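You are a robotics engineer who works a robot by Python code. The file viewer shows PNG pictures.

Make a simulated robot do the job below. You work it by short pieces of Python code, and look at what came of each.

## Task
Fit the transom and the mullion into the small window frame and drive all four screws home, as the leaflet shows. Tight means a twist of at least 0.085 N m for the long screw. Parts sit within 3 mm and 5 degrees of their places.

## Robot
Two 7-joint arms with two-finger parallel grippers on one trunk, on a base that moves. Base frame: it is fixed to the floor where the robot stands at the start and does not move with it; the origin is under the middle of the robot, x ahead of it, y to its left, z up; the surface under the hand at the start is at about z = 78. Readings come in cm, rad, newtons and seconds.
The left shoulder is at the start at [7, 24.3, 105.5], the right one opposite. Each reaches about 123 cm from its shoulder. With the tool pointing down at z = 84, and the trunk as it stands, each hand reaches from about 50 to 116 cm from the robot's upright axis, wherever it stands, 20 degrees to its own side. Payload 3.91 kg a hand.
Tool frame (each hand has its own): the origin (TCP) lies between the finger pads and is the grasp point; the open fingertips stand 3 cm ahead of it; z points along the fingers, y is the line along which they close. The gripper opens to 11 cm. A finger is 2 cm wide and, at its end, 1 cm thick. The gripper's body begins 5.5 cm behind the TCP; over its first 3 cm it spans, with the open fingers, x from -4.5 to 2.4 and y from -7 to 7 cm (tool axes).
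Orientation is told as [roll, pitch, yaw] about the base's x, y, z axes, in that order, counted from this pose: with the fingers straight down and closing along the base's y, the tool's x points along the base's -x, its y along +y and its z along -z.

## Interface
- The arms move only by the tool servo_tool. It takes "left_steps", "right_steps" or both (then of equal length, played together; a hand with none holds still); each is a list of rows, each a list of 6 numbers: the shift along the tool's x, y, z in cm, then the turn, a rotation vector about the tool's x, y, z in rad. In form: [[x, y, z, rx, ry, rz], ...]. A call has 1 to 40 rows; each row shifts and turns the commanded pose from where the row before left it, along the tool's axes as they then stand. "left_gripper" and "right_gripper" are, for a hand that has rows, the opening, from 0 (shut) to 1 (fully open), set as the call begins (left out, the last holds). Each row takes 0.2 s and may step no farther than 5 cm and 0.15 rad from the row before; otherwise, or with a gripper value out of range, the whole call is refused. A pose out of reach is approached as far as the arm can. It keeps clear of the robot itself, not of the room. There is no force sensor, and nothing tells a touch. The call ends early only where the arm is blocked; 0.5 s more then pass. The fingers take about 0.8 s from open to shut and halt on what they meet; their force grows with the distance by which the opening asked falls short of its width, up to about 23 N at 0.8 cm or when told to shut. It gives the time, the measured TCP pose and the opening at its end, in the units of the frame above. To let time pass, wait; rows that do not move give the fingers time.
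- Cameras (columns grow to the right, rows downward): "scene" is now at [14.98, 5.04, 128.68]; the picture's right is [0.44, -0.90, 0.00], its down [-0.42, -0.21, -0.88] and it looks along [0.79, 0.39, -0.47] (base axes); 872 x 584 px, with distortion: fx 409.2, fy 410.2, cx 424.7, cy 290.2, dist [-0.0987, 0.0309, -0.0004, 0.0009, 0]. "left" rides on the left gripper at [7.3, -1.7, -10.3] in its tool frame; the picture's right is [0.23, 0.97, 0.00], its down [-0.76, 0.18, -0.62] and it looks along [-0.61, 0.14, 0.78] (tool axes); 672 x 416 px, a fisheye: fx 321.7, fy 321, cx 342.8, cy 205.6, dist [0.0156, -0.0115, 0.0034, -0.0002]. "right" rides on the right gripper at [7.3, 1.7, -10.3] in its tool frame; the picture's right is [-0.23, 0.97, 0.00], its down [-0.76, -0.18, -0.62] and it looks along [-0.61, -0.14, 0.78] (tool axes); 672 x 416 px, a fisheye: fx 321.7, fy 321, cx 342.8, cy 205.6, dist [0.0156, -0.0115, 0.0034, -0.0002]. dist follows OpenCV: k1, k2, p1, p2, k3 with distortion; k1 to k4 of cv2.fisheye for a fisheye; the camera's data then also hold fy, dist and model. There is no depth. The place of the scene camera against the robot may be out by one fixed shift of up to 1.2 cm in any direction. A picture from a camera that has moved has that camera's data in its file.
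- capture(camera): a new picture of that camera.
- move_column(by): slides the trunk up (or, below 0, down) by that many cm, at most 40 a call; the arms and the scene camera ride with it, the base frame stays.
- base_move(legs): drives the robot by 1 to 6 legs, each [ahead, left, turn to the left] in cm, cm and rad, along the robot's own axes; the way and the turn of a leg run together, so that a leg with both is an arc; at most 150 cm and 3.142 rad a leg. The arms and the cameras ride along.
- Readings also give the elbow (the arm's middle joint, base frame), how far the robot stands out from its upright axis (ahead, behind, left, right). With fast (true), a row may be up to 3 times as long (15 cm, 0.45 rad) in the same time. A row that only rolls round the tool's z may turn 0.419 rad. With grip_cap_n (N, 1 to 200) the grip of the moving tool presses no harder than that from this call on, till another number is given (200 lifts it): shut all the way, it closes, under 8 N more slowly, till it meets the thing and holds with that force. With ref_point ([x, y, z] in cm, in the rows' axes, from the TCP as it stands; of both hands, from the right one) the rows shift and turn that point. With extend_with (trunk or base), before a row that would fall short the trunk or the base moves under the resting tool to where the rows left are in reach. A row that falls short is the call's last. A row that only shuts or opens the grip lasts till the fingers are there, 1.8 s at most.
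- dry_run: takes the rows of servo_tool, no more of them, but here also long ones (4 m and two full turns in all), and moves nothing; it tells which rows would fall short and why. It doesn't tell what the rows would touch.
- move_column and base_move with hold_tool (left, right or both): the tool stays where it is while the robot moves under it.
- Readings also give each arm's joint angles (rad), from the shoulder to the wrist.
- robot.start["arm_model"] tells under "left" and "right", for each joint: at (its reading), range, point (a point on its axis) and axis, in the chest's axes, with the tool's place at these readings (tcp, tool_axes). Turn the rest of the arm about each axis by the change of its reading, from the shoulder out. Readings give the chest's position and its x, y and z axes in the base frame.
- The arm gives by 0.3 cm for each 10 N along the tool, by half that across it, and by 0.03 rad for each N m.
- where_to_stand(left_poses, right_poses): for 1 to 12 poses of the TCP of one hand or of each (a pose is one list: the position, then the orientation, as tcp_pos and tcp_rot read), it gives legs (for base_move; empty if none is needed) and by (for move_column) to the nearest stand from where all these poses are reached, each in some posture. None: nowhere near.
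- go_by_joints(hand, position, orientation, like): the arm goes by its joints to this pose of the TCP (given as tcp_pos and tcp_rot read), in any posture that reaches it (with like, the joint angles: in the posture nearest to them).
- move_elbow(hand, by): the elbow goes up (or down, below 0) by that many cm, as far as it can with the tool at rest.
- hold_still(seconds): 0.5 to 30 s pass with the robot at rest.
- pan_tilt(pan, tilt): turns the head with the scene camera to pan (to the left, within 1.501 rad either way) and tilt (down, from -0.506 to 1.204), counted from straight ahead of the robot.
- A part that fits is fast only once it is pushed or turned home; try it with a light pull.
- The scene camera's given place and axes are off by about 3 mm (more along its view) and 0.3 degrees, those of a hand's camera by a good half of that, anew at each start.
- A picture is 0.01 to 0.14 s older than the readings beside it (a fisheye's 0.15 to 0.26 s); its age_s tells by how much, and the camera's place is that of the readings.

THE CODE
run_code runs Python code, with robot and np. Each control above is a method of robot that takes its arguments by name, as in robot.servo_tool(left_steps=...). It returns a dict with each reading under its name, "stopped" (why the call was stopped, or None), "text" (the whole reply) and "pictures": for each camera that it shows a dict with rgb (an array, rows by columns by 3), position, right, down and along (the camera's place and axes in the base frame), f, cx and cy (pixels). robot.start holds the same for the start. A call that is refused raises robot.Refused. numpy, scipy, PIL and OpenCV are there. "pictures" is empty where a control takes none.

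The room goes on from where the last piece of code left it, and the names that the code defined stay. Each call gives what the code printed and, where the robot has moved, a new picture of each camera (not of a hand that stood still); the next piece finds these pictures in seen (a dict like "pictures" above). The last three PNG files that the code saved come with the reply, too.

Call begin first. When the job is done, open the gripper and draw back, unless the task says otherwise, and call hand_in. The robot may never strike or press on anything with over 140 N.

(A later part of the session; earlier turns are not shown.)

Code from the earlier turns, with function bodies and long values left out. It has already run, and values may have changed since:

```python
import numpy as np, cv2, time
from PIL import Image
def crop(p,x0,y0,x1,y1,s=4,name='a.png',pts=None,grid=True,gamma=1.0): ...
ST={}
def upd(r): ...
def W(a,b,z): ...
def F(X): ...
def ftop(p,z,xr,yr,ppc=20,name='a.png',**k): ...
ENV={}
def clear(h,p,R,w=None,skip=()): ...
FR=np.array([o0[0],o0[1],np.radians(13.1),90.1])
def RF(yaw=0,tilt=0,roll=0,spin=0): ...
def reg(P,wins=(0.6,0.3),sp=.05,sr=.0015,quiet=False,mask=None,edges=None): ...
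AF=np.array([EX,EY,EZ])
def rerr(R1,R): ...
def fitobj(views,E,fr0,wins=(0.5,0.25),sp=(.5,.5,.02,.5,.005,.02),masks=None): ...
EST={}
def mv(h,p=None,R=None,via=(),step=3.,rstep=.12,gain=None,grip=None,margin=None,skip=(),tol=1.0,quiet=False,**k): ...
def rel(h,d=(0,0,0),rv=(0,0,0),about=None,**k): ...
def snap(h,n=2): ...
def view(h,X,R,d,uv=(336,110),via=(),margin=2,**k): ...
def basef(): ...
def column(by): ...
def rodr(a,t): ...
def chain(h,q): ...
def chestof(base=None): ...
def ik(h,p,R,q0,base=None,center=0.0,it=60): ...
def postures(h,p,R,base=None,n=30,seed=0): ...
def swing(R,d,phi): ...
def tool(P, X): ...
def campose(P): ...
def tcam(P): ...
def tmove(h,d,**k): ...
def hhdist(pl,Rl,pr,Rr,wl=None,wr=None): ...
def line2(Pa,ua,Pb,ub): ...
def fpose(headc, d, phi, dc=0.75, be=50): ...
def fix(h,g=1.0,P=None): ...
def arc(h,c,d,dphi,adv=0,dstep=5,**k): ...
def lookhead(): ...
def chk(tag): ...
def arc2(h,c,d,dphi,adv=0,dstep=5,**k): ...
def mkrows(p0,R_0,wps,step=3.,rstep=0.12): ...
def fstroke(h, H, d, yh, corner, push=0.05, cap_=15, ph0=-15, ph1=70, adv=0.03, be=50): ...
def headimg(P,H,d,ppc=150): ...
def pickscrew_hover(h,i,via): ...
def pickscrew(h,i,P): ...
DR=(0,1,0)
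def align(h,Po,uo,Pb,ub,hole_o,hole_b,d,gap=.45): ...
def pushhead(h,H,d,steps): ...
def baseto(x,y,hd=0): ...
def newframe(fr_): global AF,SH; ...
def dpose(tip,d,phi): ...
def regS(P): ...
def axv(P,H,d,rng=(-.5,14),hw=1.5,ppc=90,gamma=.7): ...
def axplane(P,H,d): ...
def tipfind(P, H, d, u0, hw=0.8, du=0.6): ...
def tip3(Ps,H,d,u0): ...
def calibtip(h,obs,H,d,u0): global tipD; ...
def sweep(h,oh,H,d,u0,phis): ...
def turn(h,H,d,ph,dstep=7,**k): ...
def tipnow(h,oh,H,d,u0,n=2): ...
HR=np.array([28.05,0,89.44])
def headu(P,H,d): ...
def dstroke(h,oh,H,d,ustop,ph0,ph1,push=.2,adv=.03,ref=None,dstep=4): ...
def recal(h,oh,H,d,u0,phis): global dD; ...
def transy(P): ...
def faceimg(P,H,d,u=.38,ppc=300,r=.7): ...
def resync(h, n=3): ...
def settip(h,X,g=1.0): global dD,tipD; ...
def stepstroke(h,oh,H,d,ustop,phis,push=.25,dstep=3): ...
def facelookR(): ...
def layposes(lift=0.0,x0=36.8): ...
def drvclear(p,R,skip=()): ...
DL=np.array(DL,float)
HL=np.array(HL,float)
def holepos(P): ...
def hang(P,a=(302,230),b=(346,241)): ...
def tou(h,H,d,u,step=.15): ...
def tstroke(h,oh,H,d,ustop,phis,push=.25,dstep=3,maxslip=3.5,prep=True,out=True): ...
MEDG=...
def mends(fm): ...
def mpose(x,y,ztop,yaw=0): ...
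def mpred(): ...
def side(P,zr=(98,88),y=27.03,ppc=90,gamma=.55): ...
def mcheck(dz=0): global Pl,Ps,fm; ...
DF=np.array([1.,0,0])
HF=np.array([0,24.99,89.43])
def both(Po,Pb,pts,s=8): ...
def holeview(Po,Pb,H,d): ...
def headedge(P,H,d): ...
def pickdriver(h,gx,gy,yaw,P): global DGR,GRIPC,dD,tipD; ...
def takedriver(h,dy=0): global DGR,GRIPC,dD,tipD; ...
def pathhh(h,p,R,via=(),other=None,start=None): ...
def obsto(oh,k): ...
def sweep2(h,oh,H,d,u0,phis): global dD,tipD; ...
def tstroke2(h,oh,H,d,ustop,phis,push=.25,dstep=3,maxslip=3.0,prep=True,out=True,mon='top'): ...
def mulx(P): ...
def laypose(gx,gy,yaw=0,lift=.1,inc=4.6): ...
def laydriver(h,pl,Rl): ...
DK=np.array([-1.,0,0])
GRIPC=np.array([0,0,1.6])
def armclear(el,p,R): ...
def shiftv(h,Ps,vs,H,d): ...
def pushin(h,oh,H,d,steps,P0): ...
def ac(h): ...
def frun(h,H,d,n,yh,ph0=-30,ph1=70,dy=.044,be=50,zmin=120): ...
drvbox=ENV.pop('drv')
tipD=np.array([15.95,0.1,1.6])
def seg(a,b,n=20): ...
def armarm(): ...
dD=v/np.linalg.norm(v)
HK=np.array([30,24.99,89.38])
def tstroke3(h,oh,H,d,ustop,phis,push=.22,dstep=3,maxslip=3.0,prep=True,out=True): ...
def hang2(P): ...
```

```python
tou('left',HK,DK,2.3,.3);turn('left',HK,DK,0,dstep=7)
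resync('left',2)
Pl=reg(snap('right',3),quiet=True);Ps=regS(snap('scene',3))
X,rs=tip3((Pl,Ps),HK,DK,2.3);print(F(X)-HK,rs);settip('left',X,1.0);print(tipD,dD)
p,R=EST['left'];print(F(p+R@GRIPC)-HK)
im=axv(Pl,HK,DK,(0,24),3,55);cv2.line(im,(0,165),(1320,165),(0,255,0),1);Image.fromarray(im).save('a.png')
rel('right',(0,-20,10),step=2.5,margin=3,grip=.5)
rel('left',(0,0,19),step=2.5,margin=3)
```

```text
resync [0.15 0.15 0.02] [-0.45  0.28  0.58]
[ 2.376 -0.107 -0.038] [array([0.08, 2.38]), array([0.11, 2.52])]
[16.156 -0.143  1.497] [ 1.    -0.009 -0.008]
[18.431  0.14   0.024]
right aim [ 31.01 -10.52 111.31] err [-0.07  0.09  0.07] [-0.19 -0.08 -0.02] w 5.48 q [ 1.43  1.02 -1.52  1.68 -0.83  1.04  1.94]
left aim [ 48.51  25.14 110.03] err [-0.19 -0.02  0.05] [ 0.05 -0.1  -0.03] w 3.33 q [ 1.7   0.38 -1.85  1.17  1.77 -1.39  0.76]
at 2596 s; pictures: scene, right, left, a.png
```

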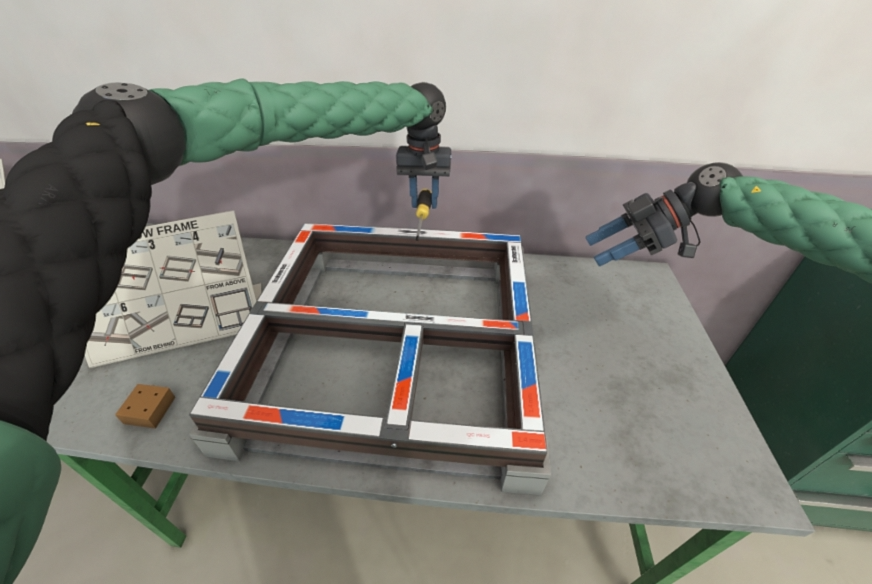

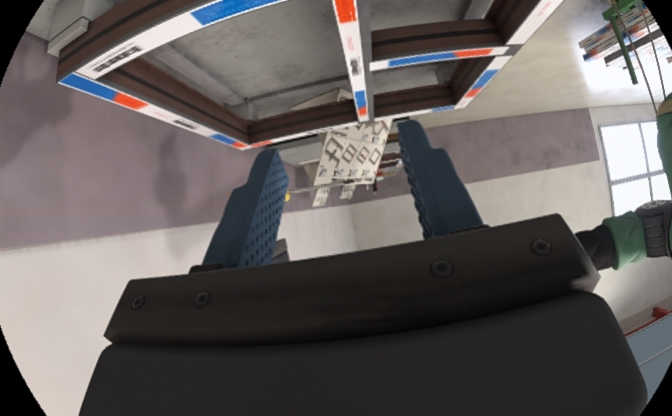

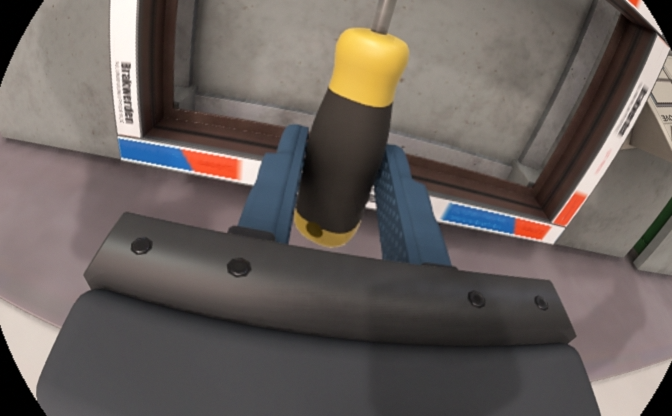

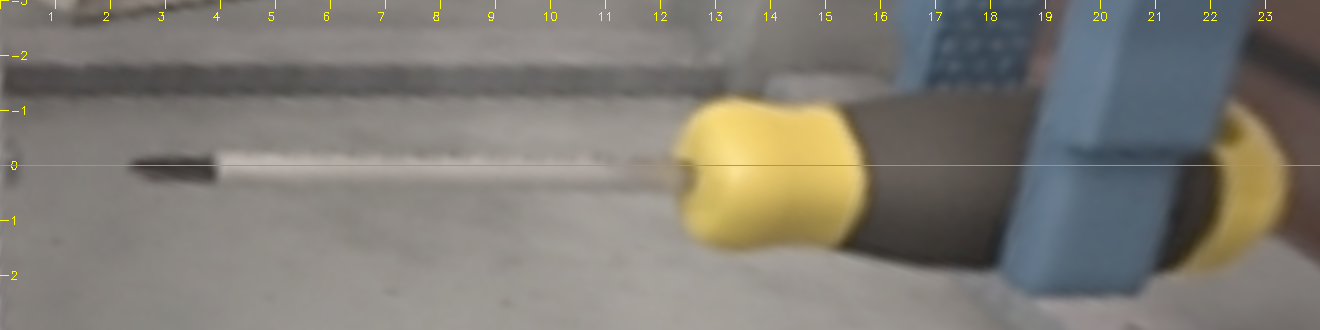

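```python
GRIPC=np.array([.1,0,1.9]);v=tipD-GRIPC;dD=v/np.linalg.norm(v)
pl,Rl=laypose(36.5,19.6,2);print(F(pl),clear('left',pl,Rl)[:3],rerr(Rl,RF(-180,0)))
p0=EST['left'][0];p2=pl+[0,0,28]
via=[(p0+(p2-p0)*(i/6),RF(-178*i/6,3*i/6)) for i in range(1,6)]
print(pathhh('left',p2,Rl,via=via))
mv('left',p2,Rl,via=via,margin=5,rstep=.13)
D5=laydriver('left',pl,Rl)
```

```text
[36.6   19.604 81.62 ] [(0.4, 'finger', 'table'), (2.2, 'body', 'head'), (3.8, 'wrist', 'trans')] [-0.132  6.037  1.487]
(21.4, 'body', 'finger')
left aim [ 36.6   19.6  109.62] err [-0.2  -0.09 -0.06] [ 0.34 -0.13 -0.22] w 3.33 q [ 1.64  0.44 -1.72  1.46  1.72 -1.51 -2.12]
left aim [36.6  19.6  97.62] err [ 0.   -0.13  0.02] [ 0.23 -0.13 -0.15] w 3.33 q [ 1.51  0.42 -1.76  1.41  1.63 -1.4  -2.14]
resync [-0.06 -0.01  0.06] [ 0.15 -0.14 -0.1 ]
left aim [36.6  19.6  83.12] err [ 0.   -0.03  0.  ] [-0.18  0.09 -0.11] w 3.33 q [ 1.37  0.37 -1.82  1.28  1.56 -1.26 -2.2 ]
left aim [36.6  19.6  81.62] err [0.11 0.07 0.11] [-0.11 -0.14 -0.06] w 3.33 q [ 1.35  0.36 -1.82  1.26  1.55 -1.25 -2.2 ]
left width 3.66
left width 3.91
left width 5.53
left aim [44.6  19.6  95.62] err [ 0.16 -0.02  0.02] [-0.52  0.08  0.5 ] w 5.53 q [ 1.45  0.32 -1.7   1.12  1.62 -1.43 -2.31]
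reg n 11 med 0.03 shift F [-0.04  0.03  0.  ] turn [-0.06 -0.04  0.01]
at 2616 s; pictures: scene, left, a.png
```

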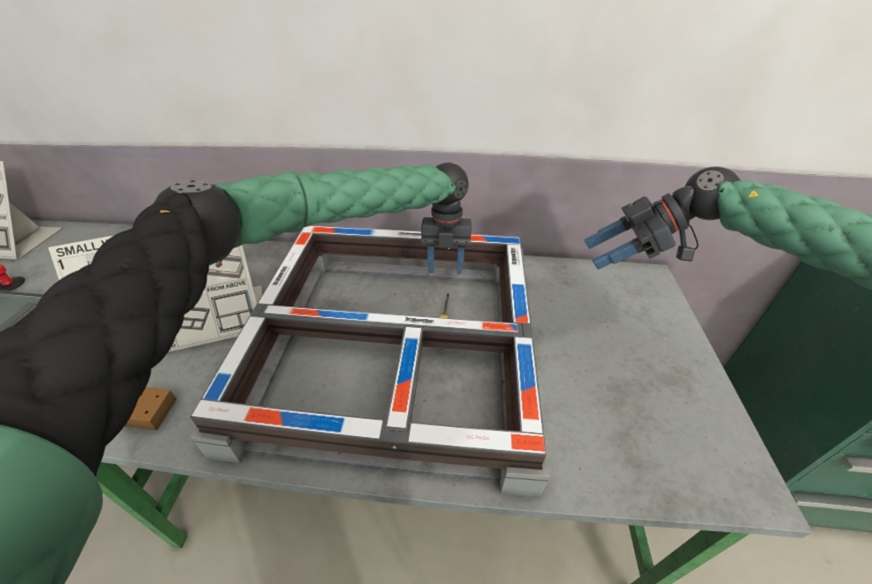

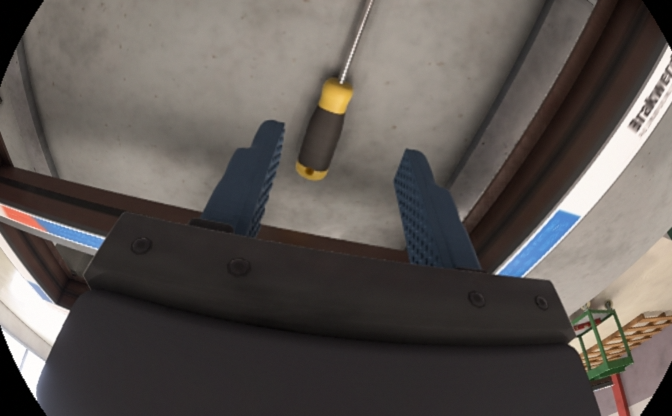

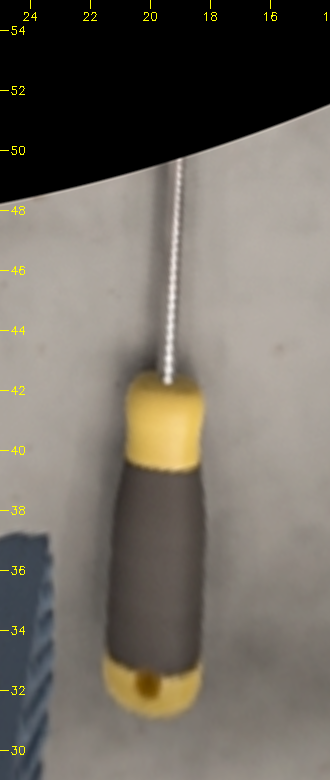

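```python
ENV['drv']=drvbox
rel('left',(0,0,8),step=2.5,quiet=True)
mv('right',W(20,-20,116),RF(-180,0),via=[(W(27,-15,114),RF(-230,25))],margin=5,quiet=True)
V={}
V['back']=reg(view('left',W(*HK),RF(-180,-12),22,(336,70),margin=3,quiet=True))
V['front']=reg(view('left',W(*HF)+AF.T@[-1,0,0],RF(-90,-12),23,(336,70),via=[(W(16,27,110),RF(-135,-10))],margin=3,quiet=True))
V['left']=reg(view('left',W(*HL)+AF.T@[0,.5,0],RF(-90,-12),23,(336,70),via=[(W(15,42,110),RF(-90,-10))],margin=3,quiet=True))
mv('left',W(15,55,118),RF(-60,0),via=[(EST['left'][0]+[0,0,10],EST['left'][1])],margin=3,quiet=True)
V['right']=reg(view('right',W(*np.array(HR,float))+AF.T@[-1,-1,0],RF(-180,-15),23,(336,70),margin=3,quiet=True))
ims=[ftop(V['right'],91.04,(24,32),(-2,6),60,None,gamma=.7),ftop(V['left'],91.04,(24,32),(56,64),60,None,gamma=.7),ftop(V['front'],91.04,(-2,6),(21,29),60,None,gamma=.7),ftop(V['back'],91.04,(24,32),(21,29),60,None,gamma=.7)]
Image.fromarray(np.vstack([np.hstack(ims[:2]),np.hstack(ims[2:])])).save('a.png')
Image.fromarray(np.hstack([headimg(V[k],np.array(H,float),np.array(d,float)) for k,H,d in(('right',HR,DR),('left',HL,DL),('front',HF,DF),('back',HK,DK))])).save('b.png')
Ps=regS(snap('scene',3));o=W(14.55,25.03,91.04)
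mends(fitobj([V['front'],V['back'],Ps],MEDG,np.array([o[0],o[1],FR[2],91.04,0,0]),sp=(.3,.3,.01,.3,.02,.02)))
```

```text
reg n 52 med 0.08 shift F [ 0.03 -0.1   0.06] turn [ 0.01  0.05 -0.02]
reg n 58 med 0.06 shift F [-0.21 -0.04 -0.07] turn [ 0.03  0.12 -0.13]
reg n 62 med 0.06 shift F [-0.14 -0.04 -0.05] turn [ 0.04  0.04 -0.04]
reg n 55 med 0.08 shift F [-0.01  0.04  0.09] turn [ 0.08  0.15 -0.04]
fitobj n [44, 13, 44] med [np.float64(0.07), np.float64(0.07), np.float64(0.1)] sd [0.006 0.003 0.018 0.014 0.576 0.073]
centre [14.56 25.03 91.11] red end [ 2.01 25.04 91.16] blue end [27.11 25.02 91.07] yaw -0.03 roll 0.27 pitch 0.20
at 2639 s; pictures: scene, right, left, a.png, b.png
```

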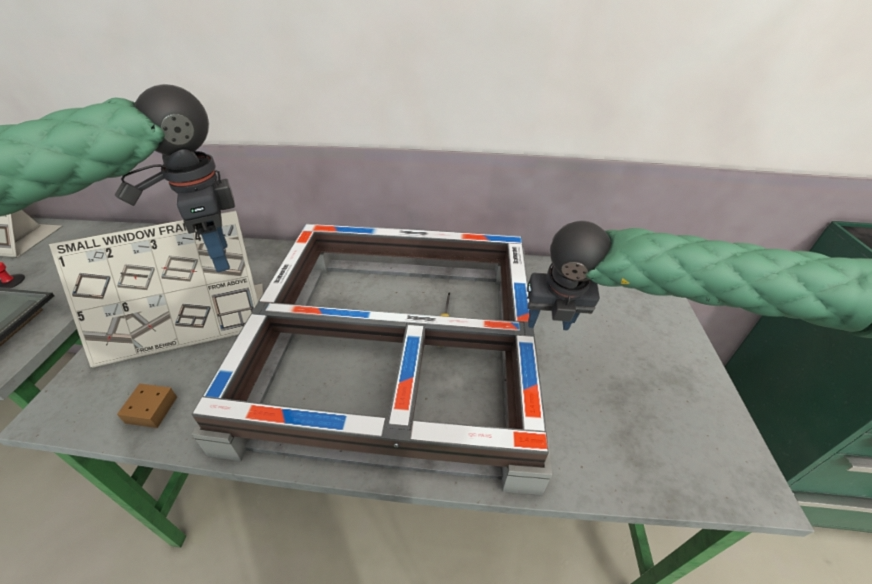

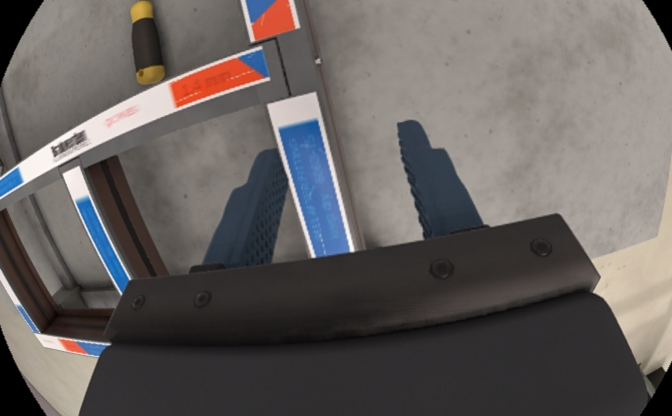

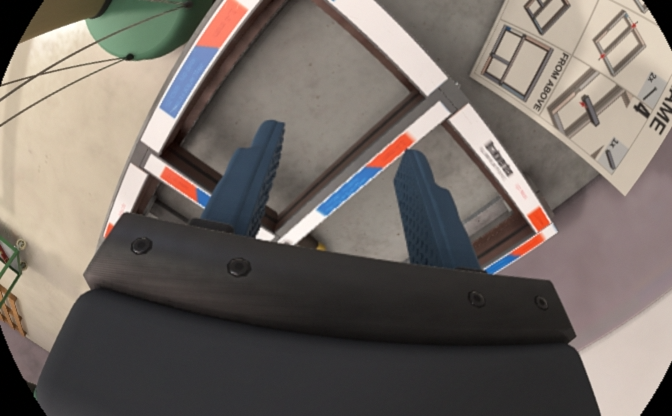

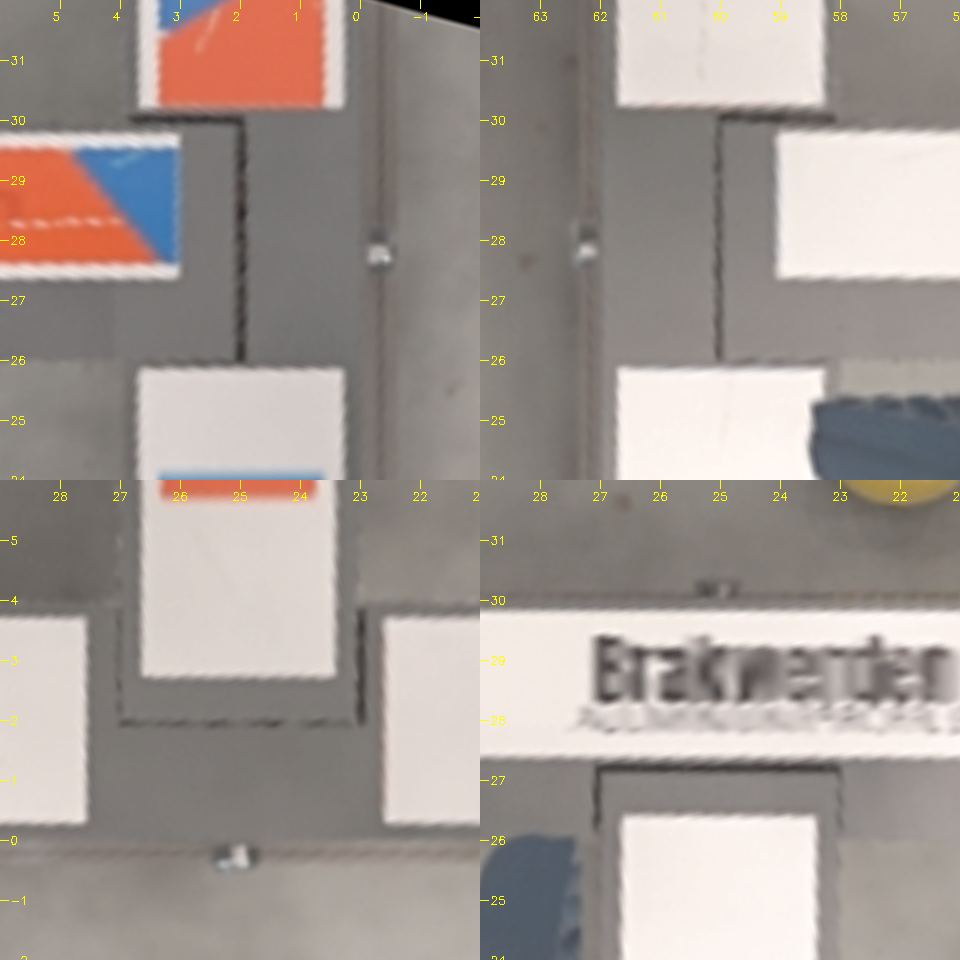

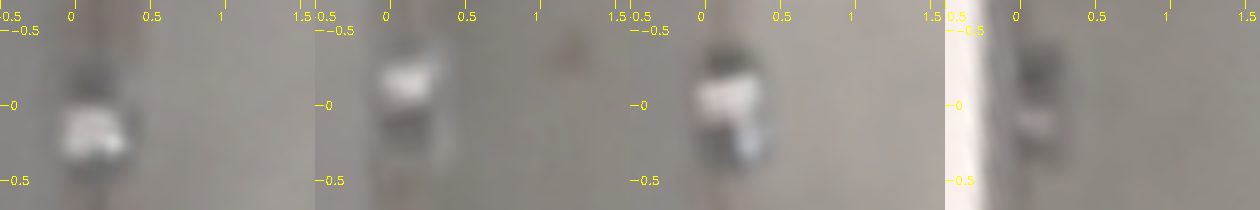

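```python
mv('right',W(12,-18,118),RF(-120,0),via=[(EST['right'][0]+[0,0,12],EST['right'][1])],margin=3,grip=1.0)
mv('left',W(12,55,120),RF(-60,0),margin=5,grip=1.0)
baseto(-75,15)
upd(robot.pan_tilt(pan=0.1,tilt=0.6));upd(robot.hold_still(seconds=2))
Ps=regS(snap('scene',3));crop(Ps,130,190,600,430,3,'a.png',grid=False)
print(ST['left_grip_width'],ST['right_grip_width'])
```

```text
right aim [ 12. -18. 118.] err [-0.32 -0.07  0.1 ] [0.06 0.1  0.08] w 11.0 q [ 1.62  1.19 -1.51  2.18 -1.5   1.64 -0.05]
left aim [ 12.  55. 120.] err [ 0.07 -0.1  -0.04] [-0.01  0.13  0.01] w 11.0 q [ 1.66  1.27 -1.51  2.14  1.66 -1.67 -0.18]
base [-75.204  15.512   0.232] L [-13.084  54.704 119.8  ] R [-13.207 -18.121 118.   ]
11.0 11.0
at 2650 s; pictures: scene, right, left, a.png
```

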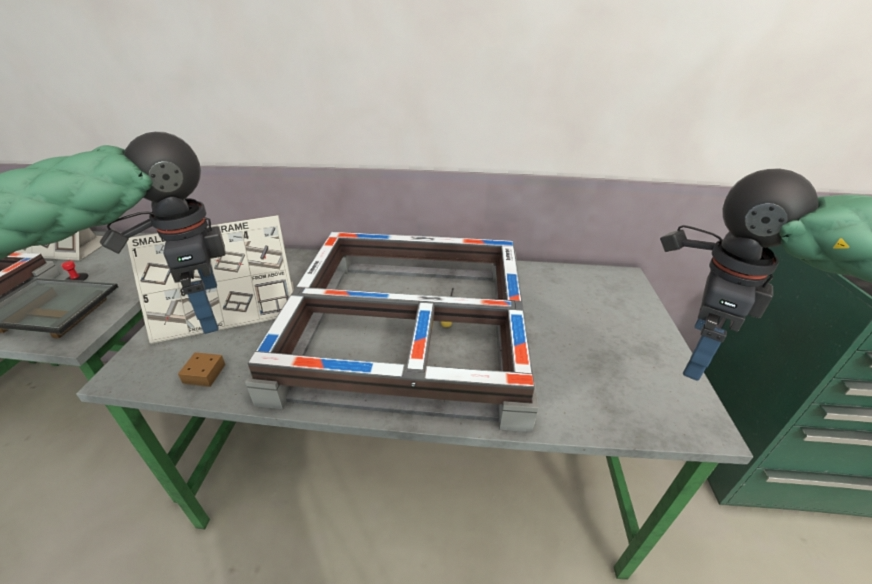

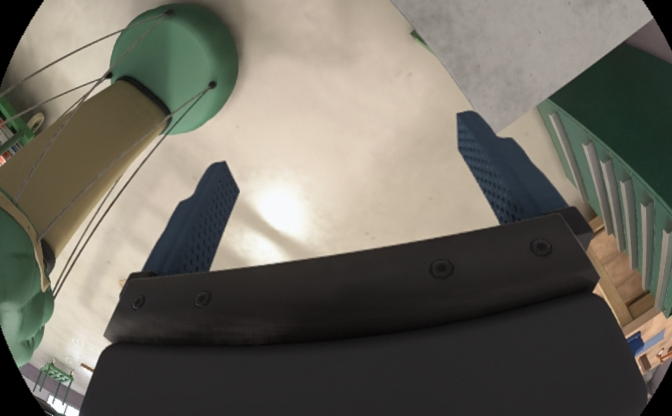

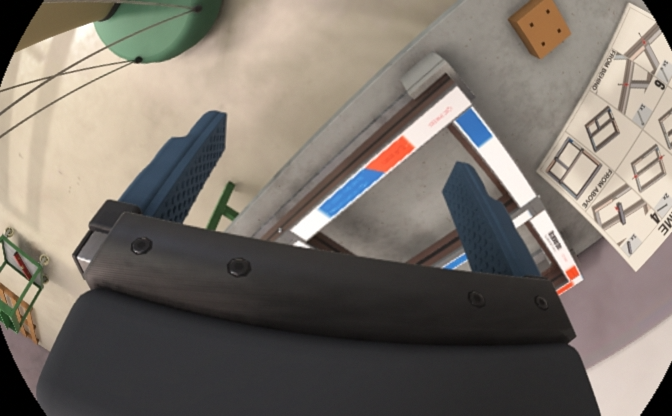

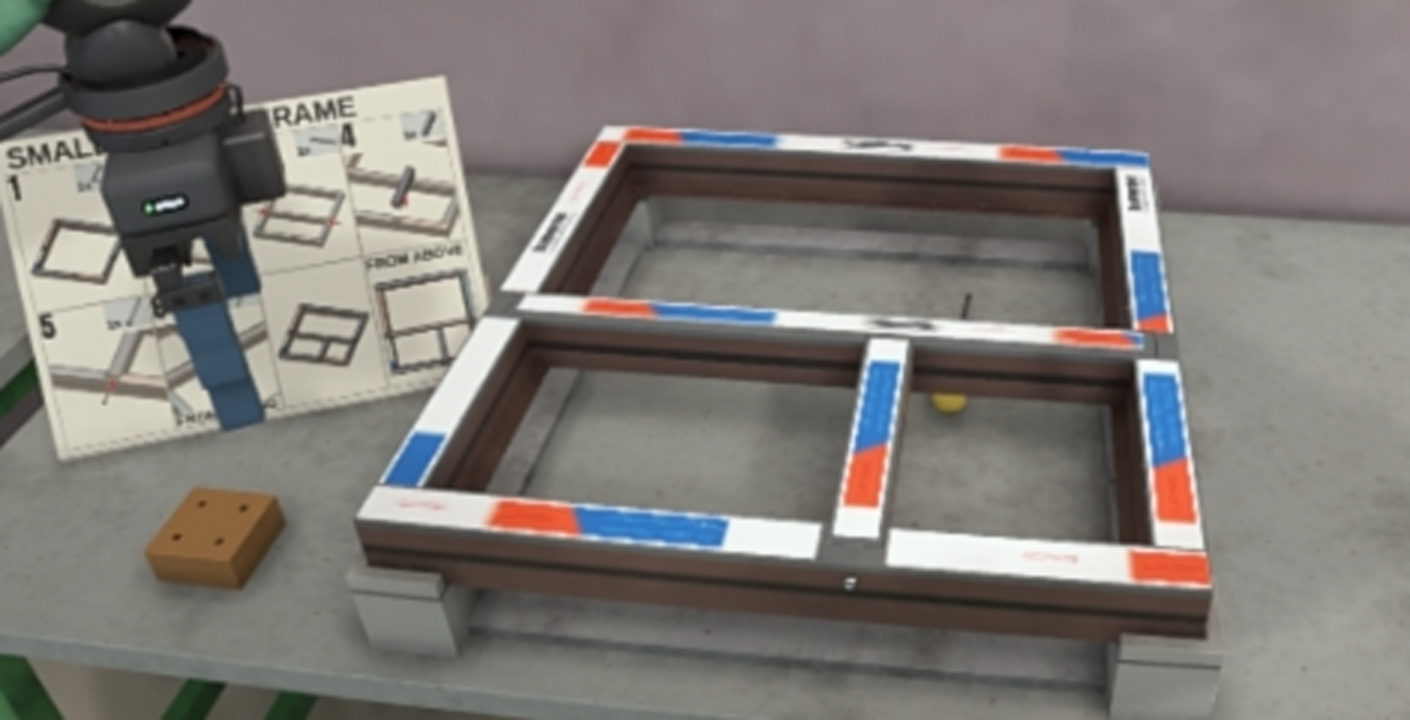

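Request:
hand_in()

```text
Handed in.
```

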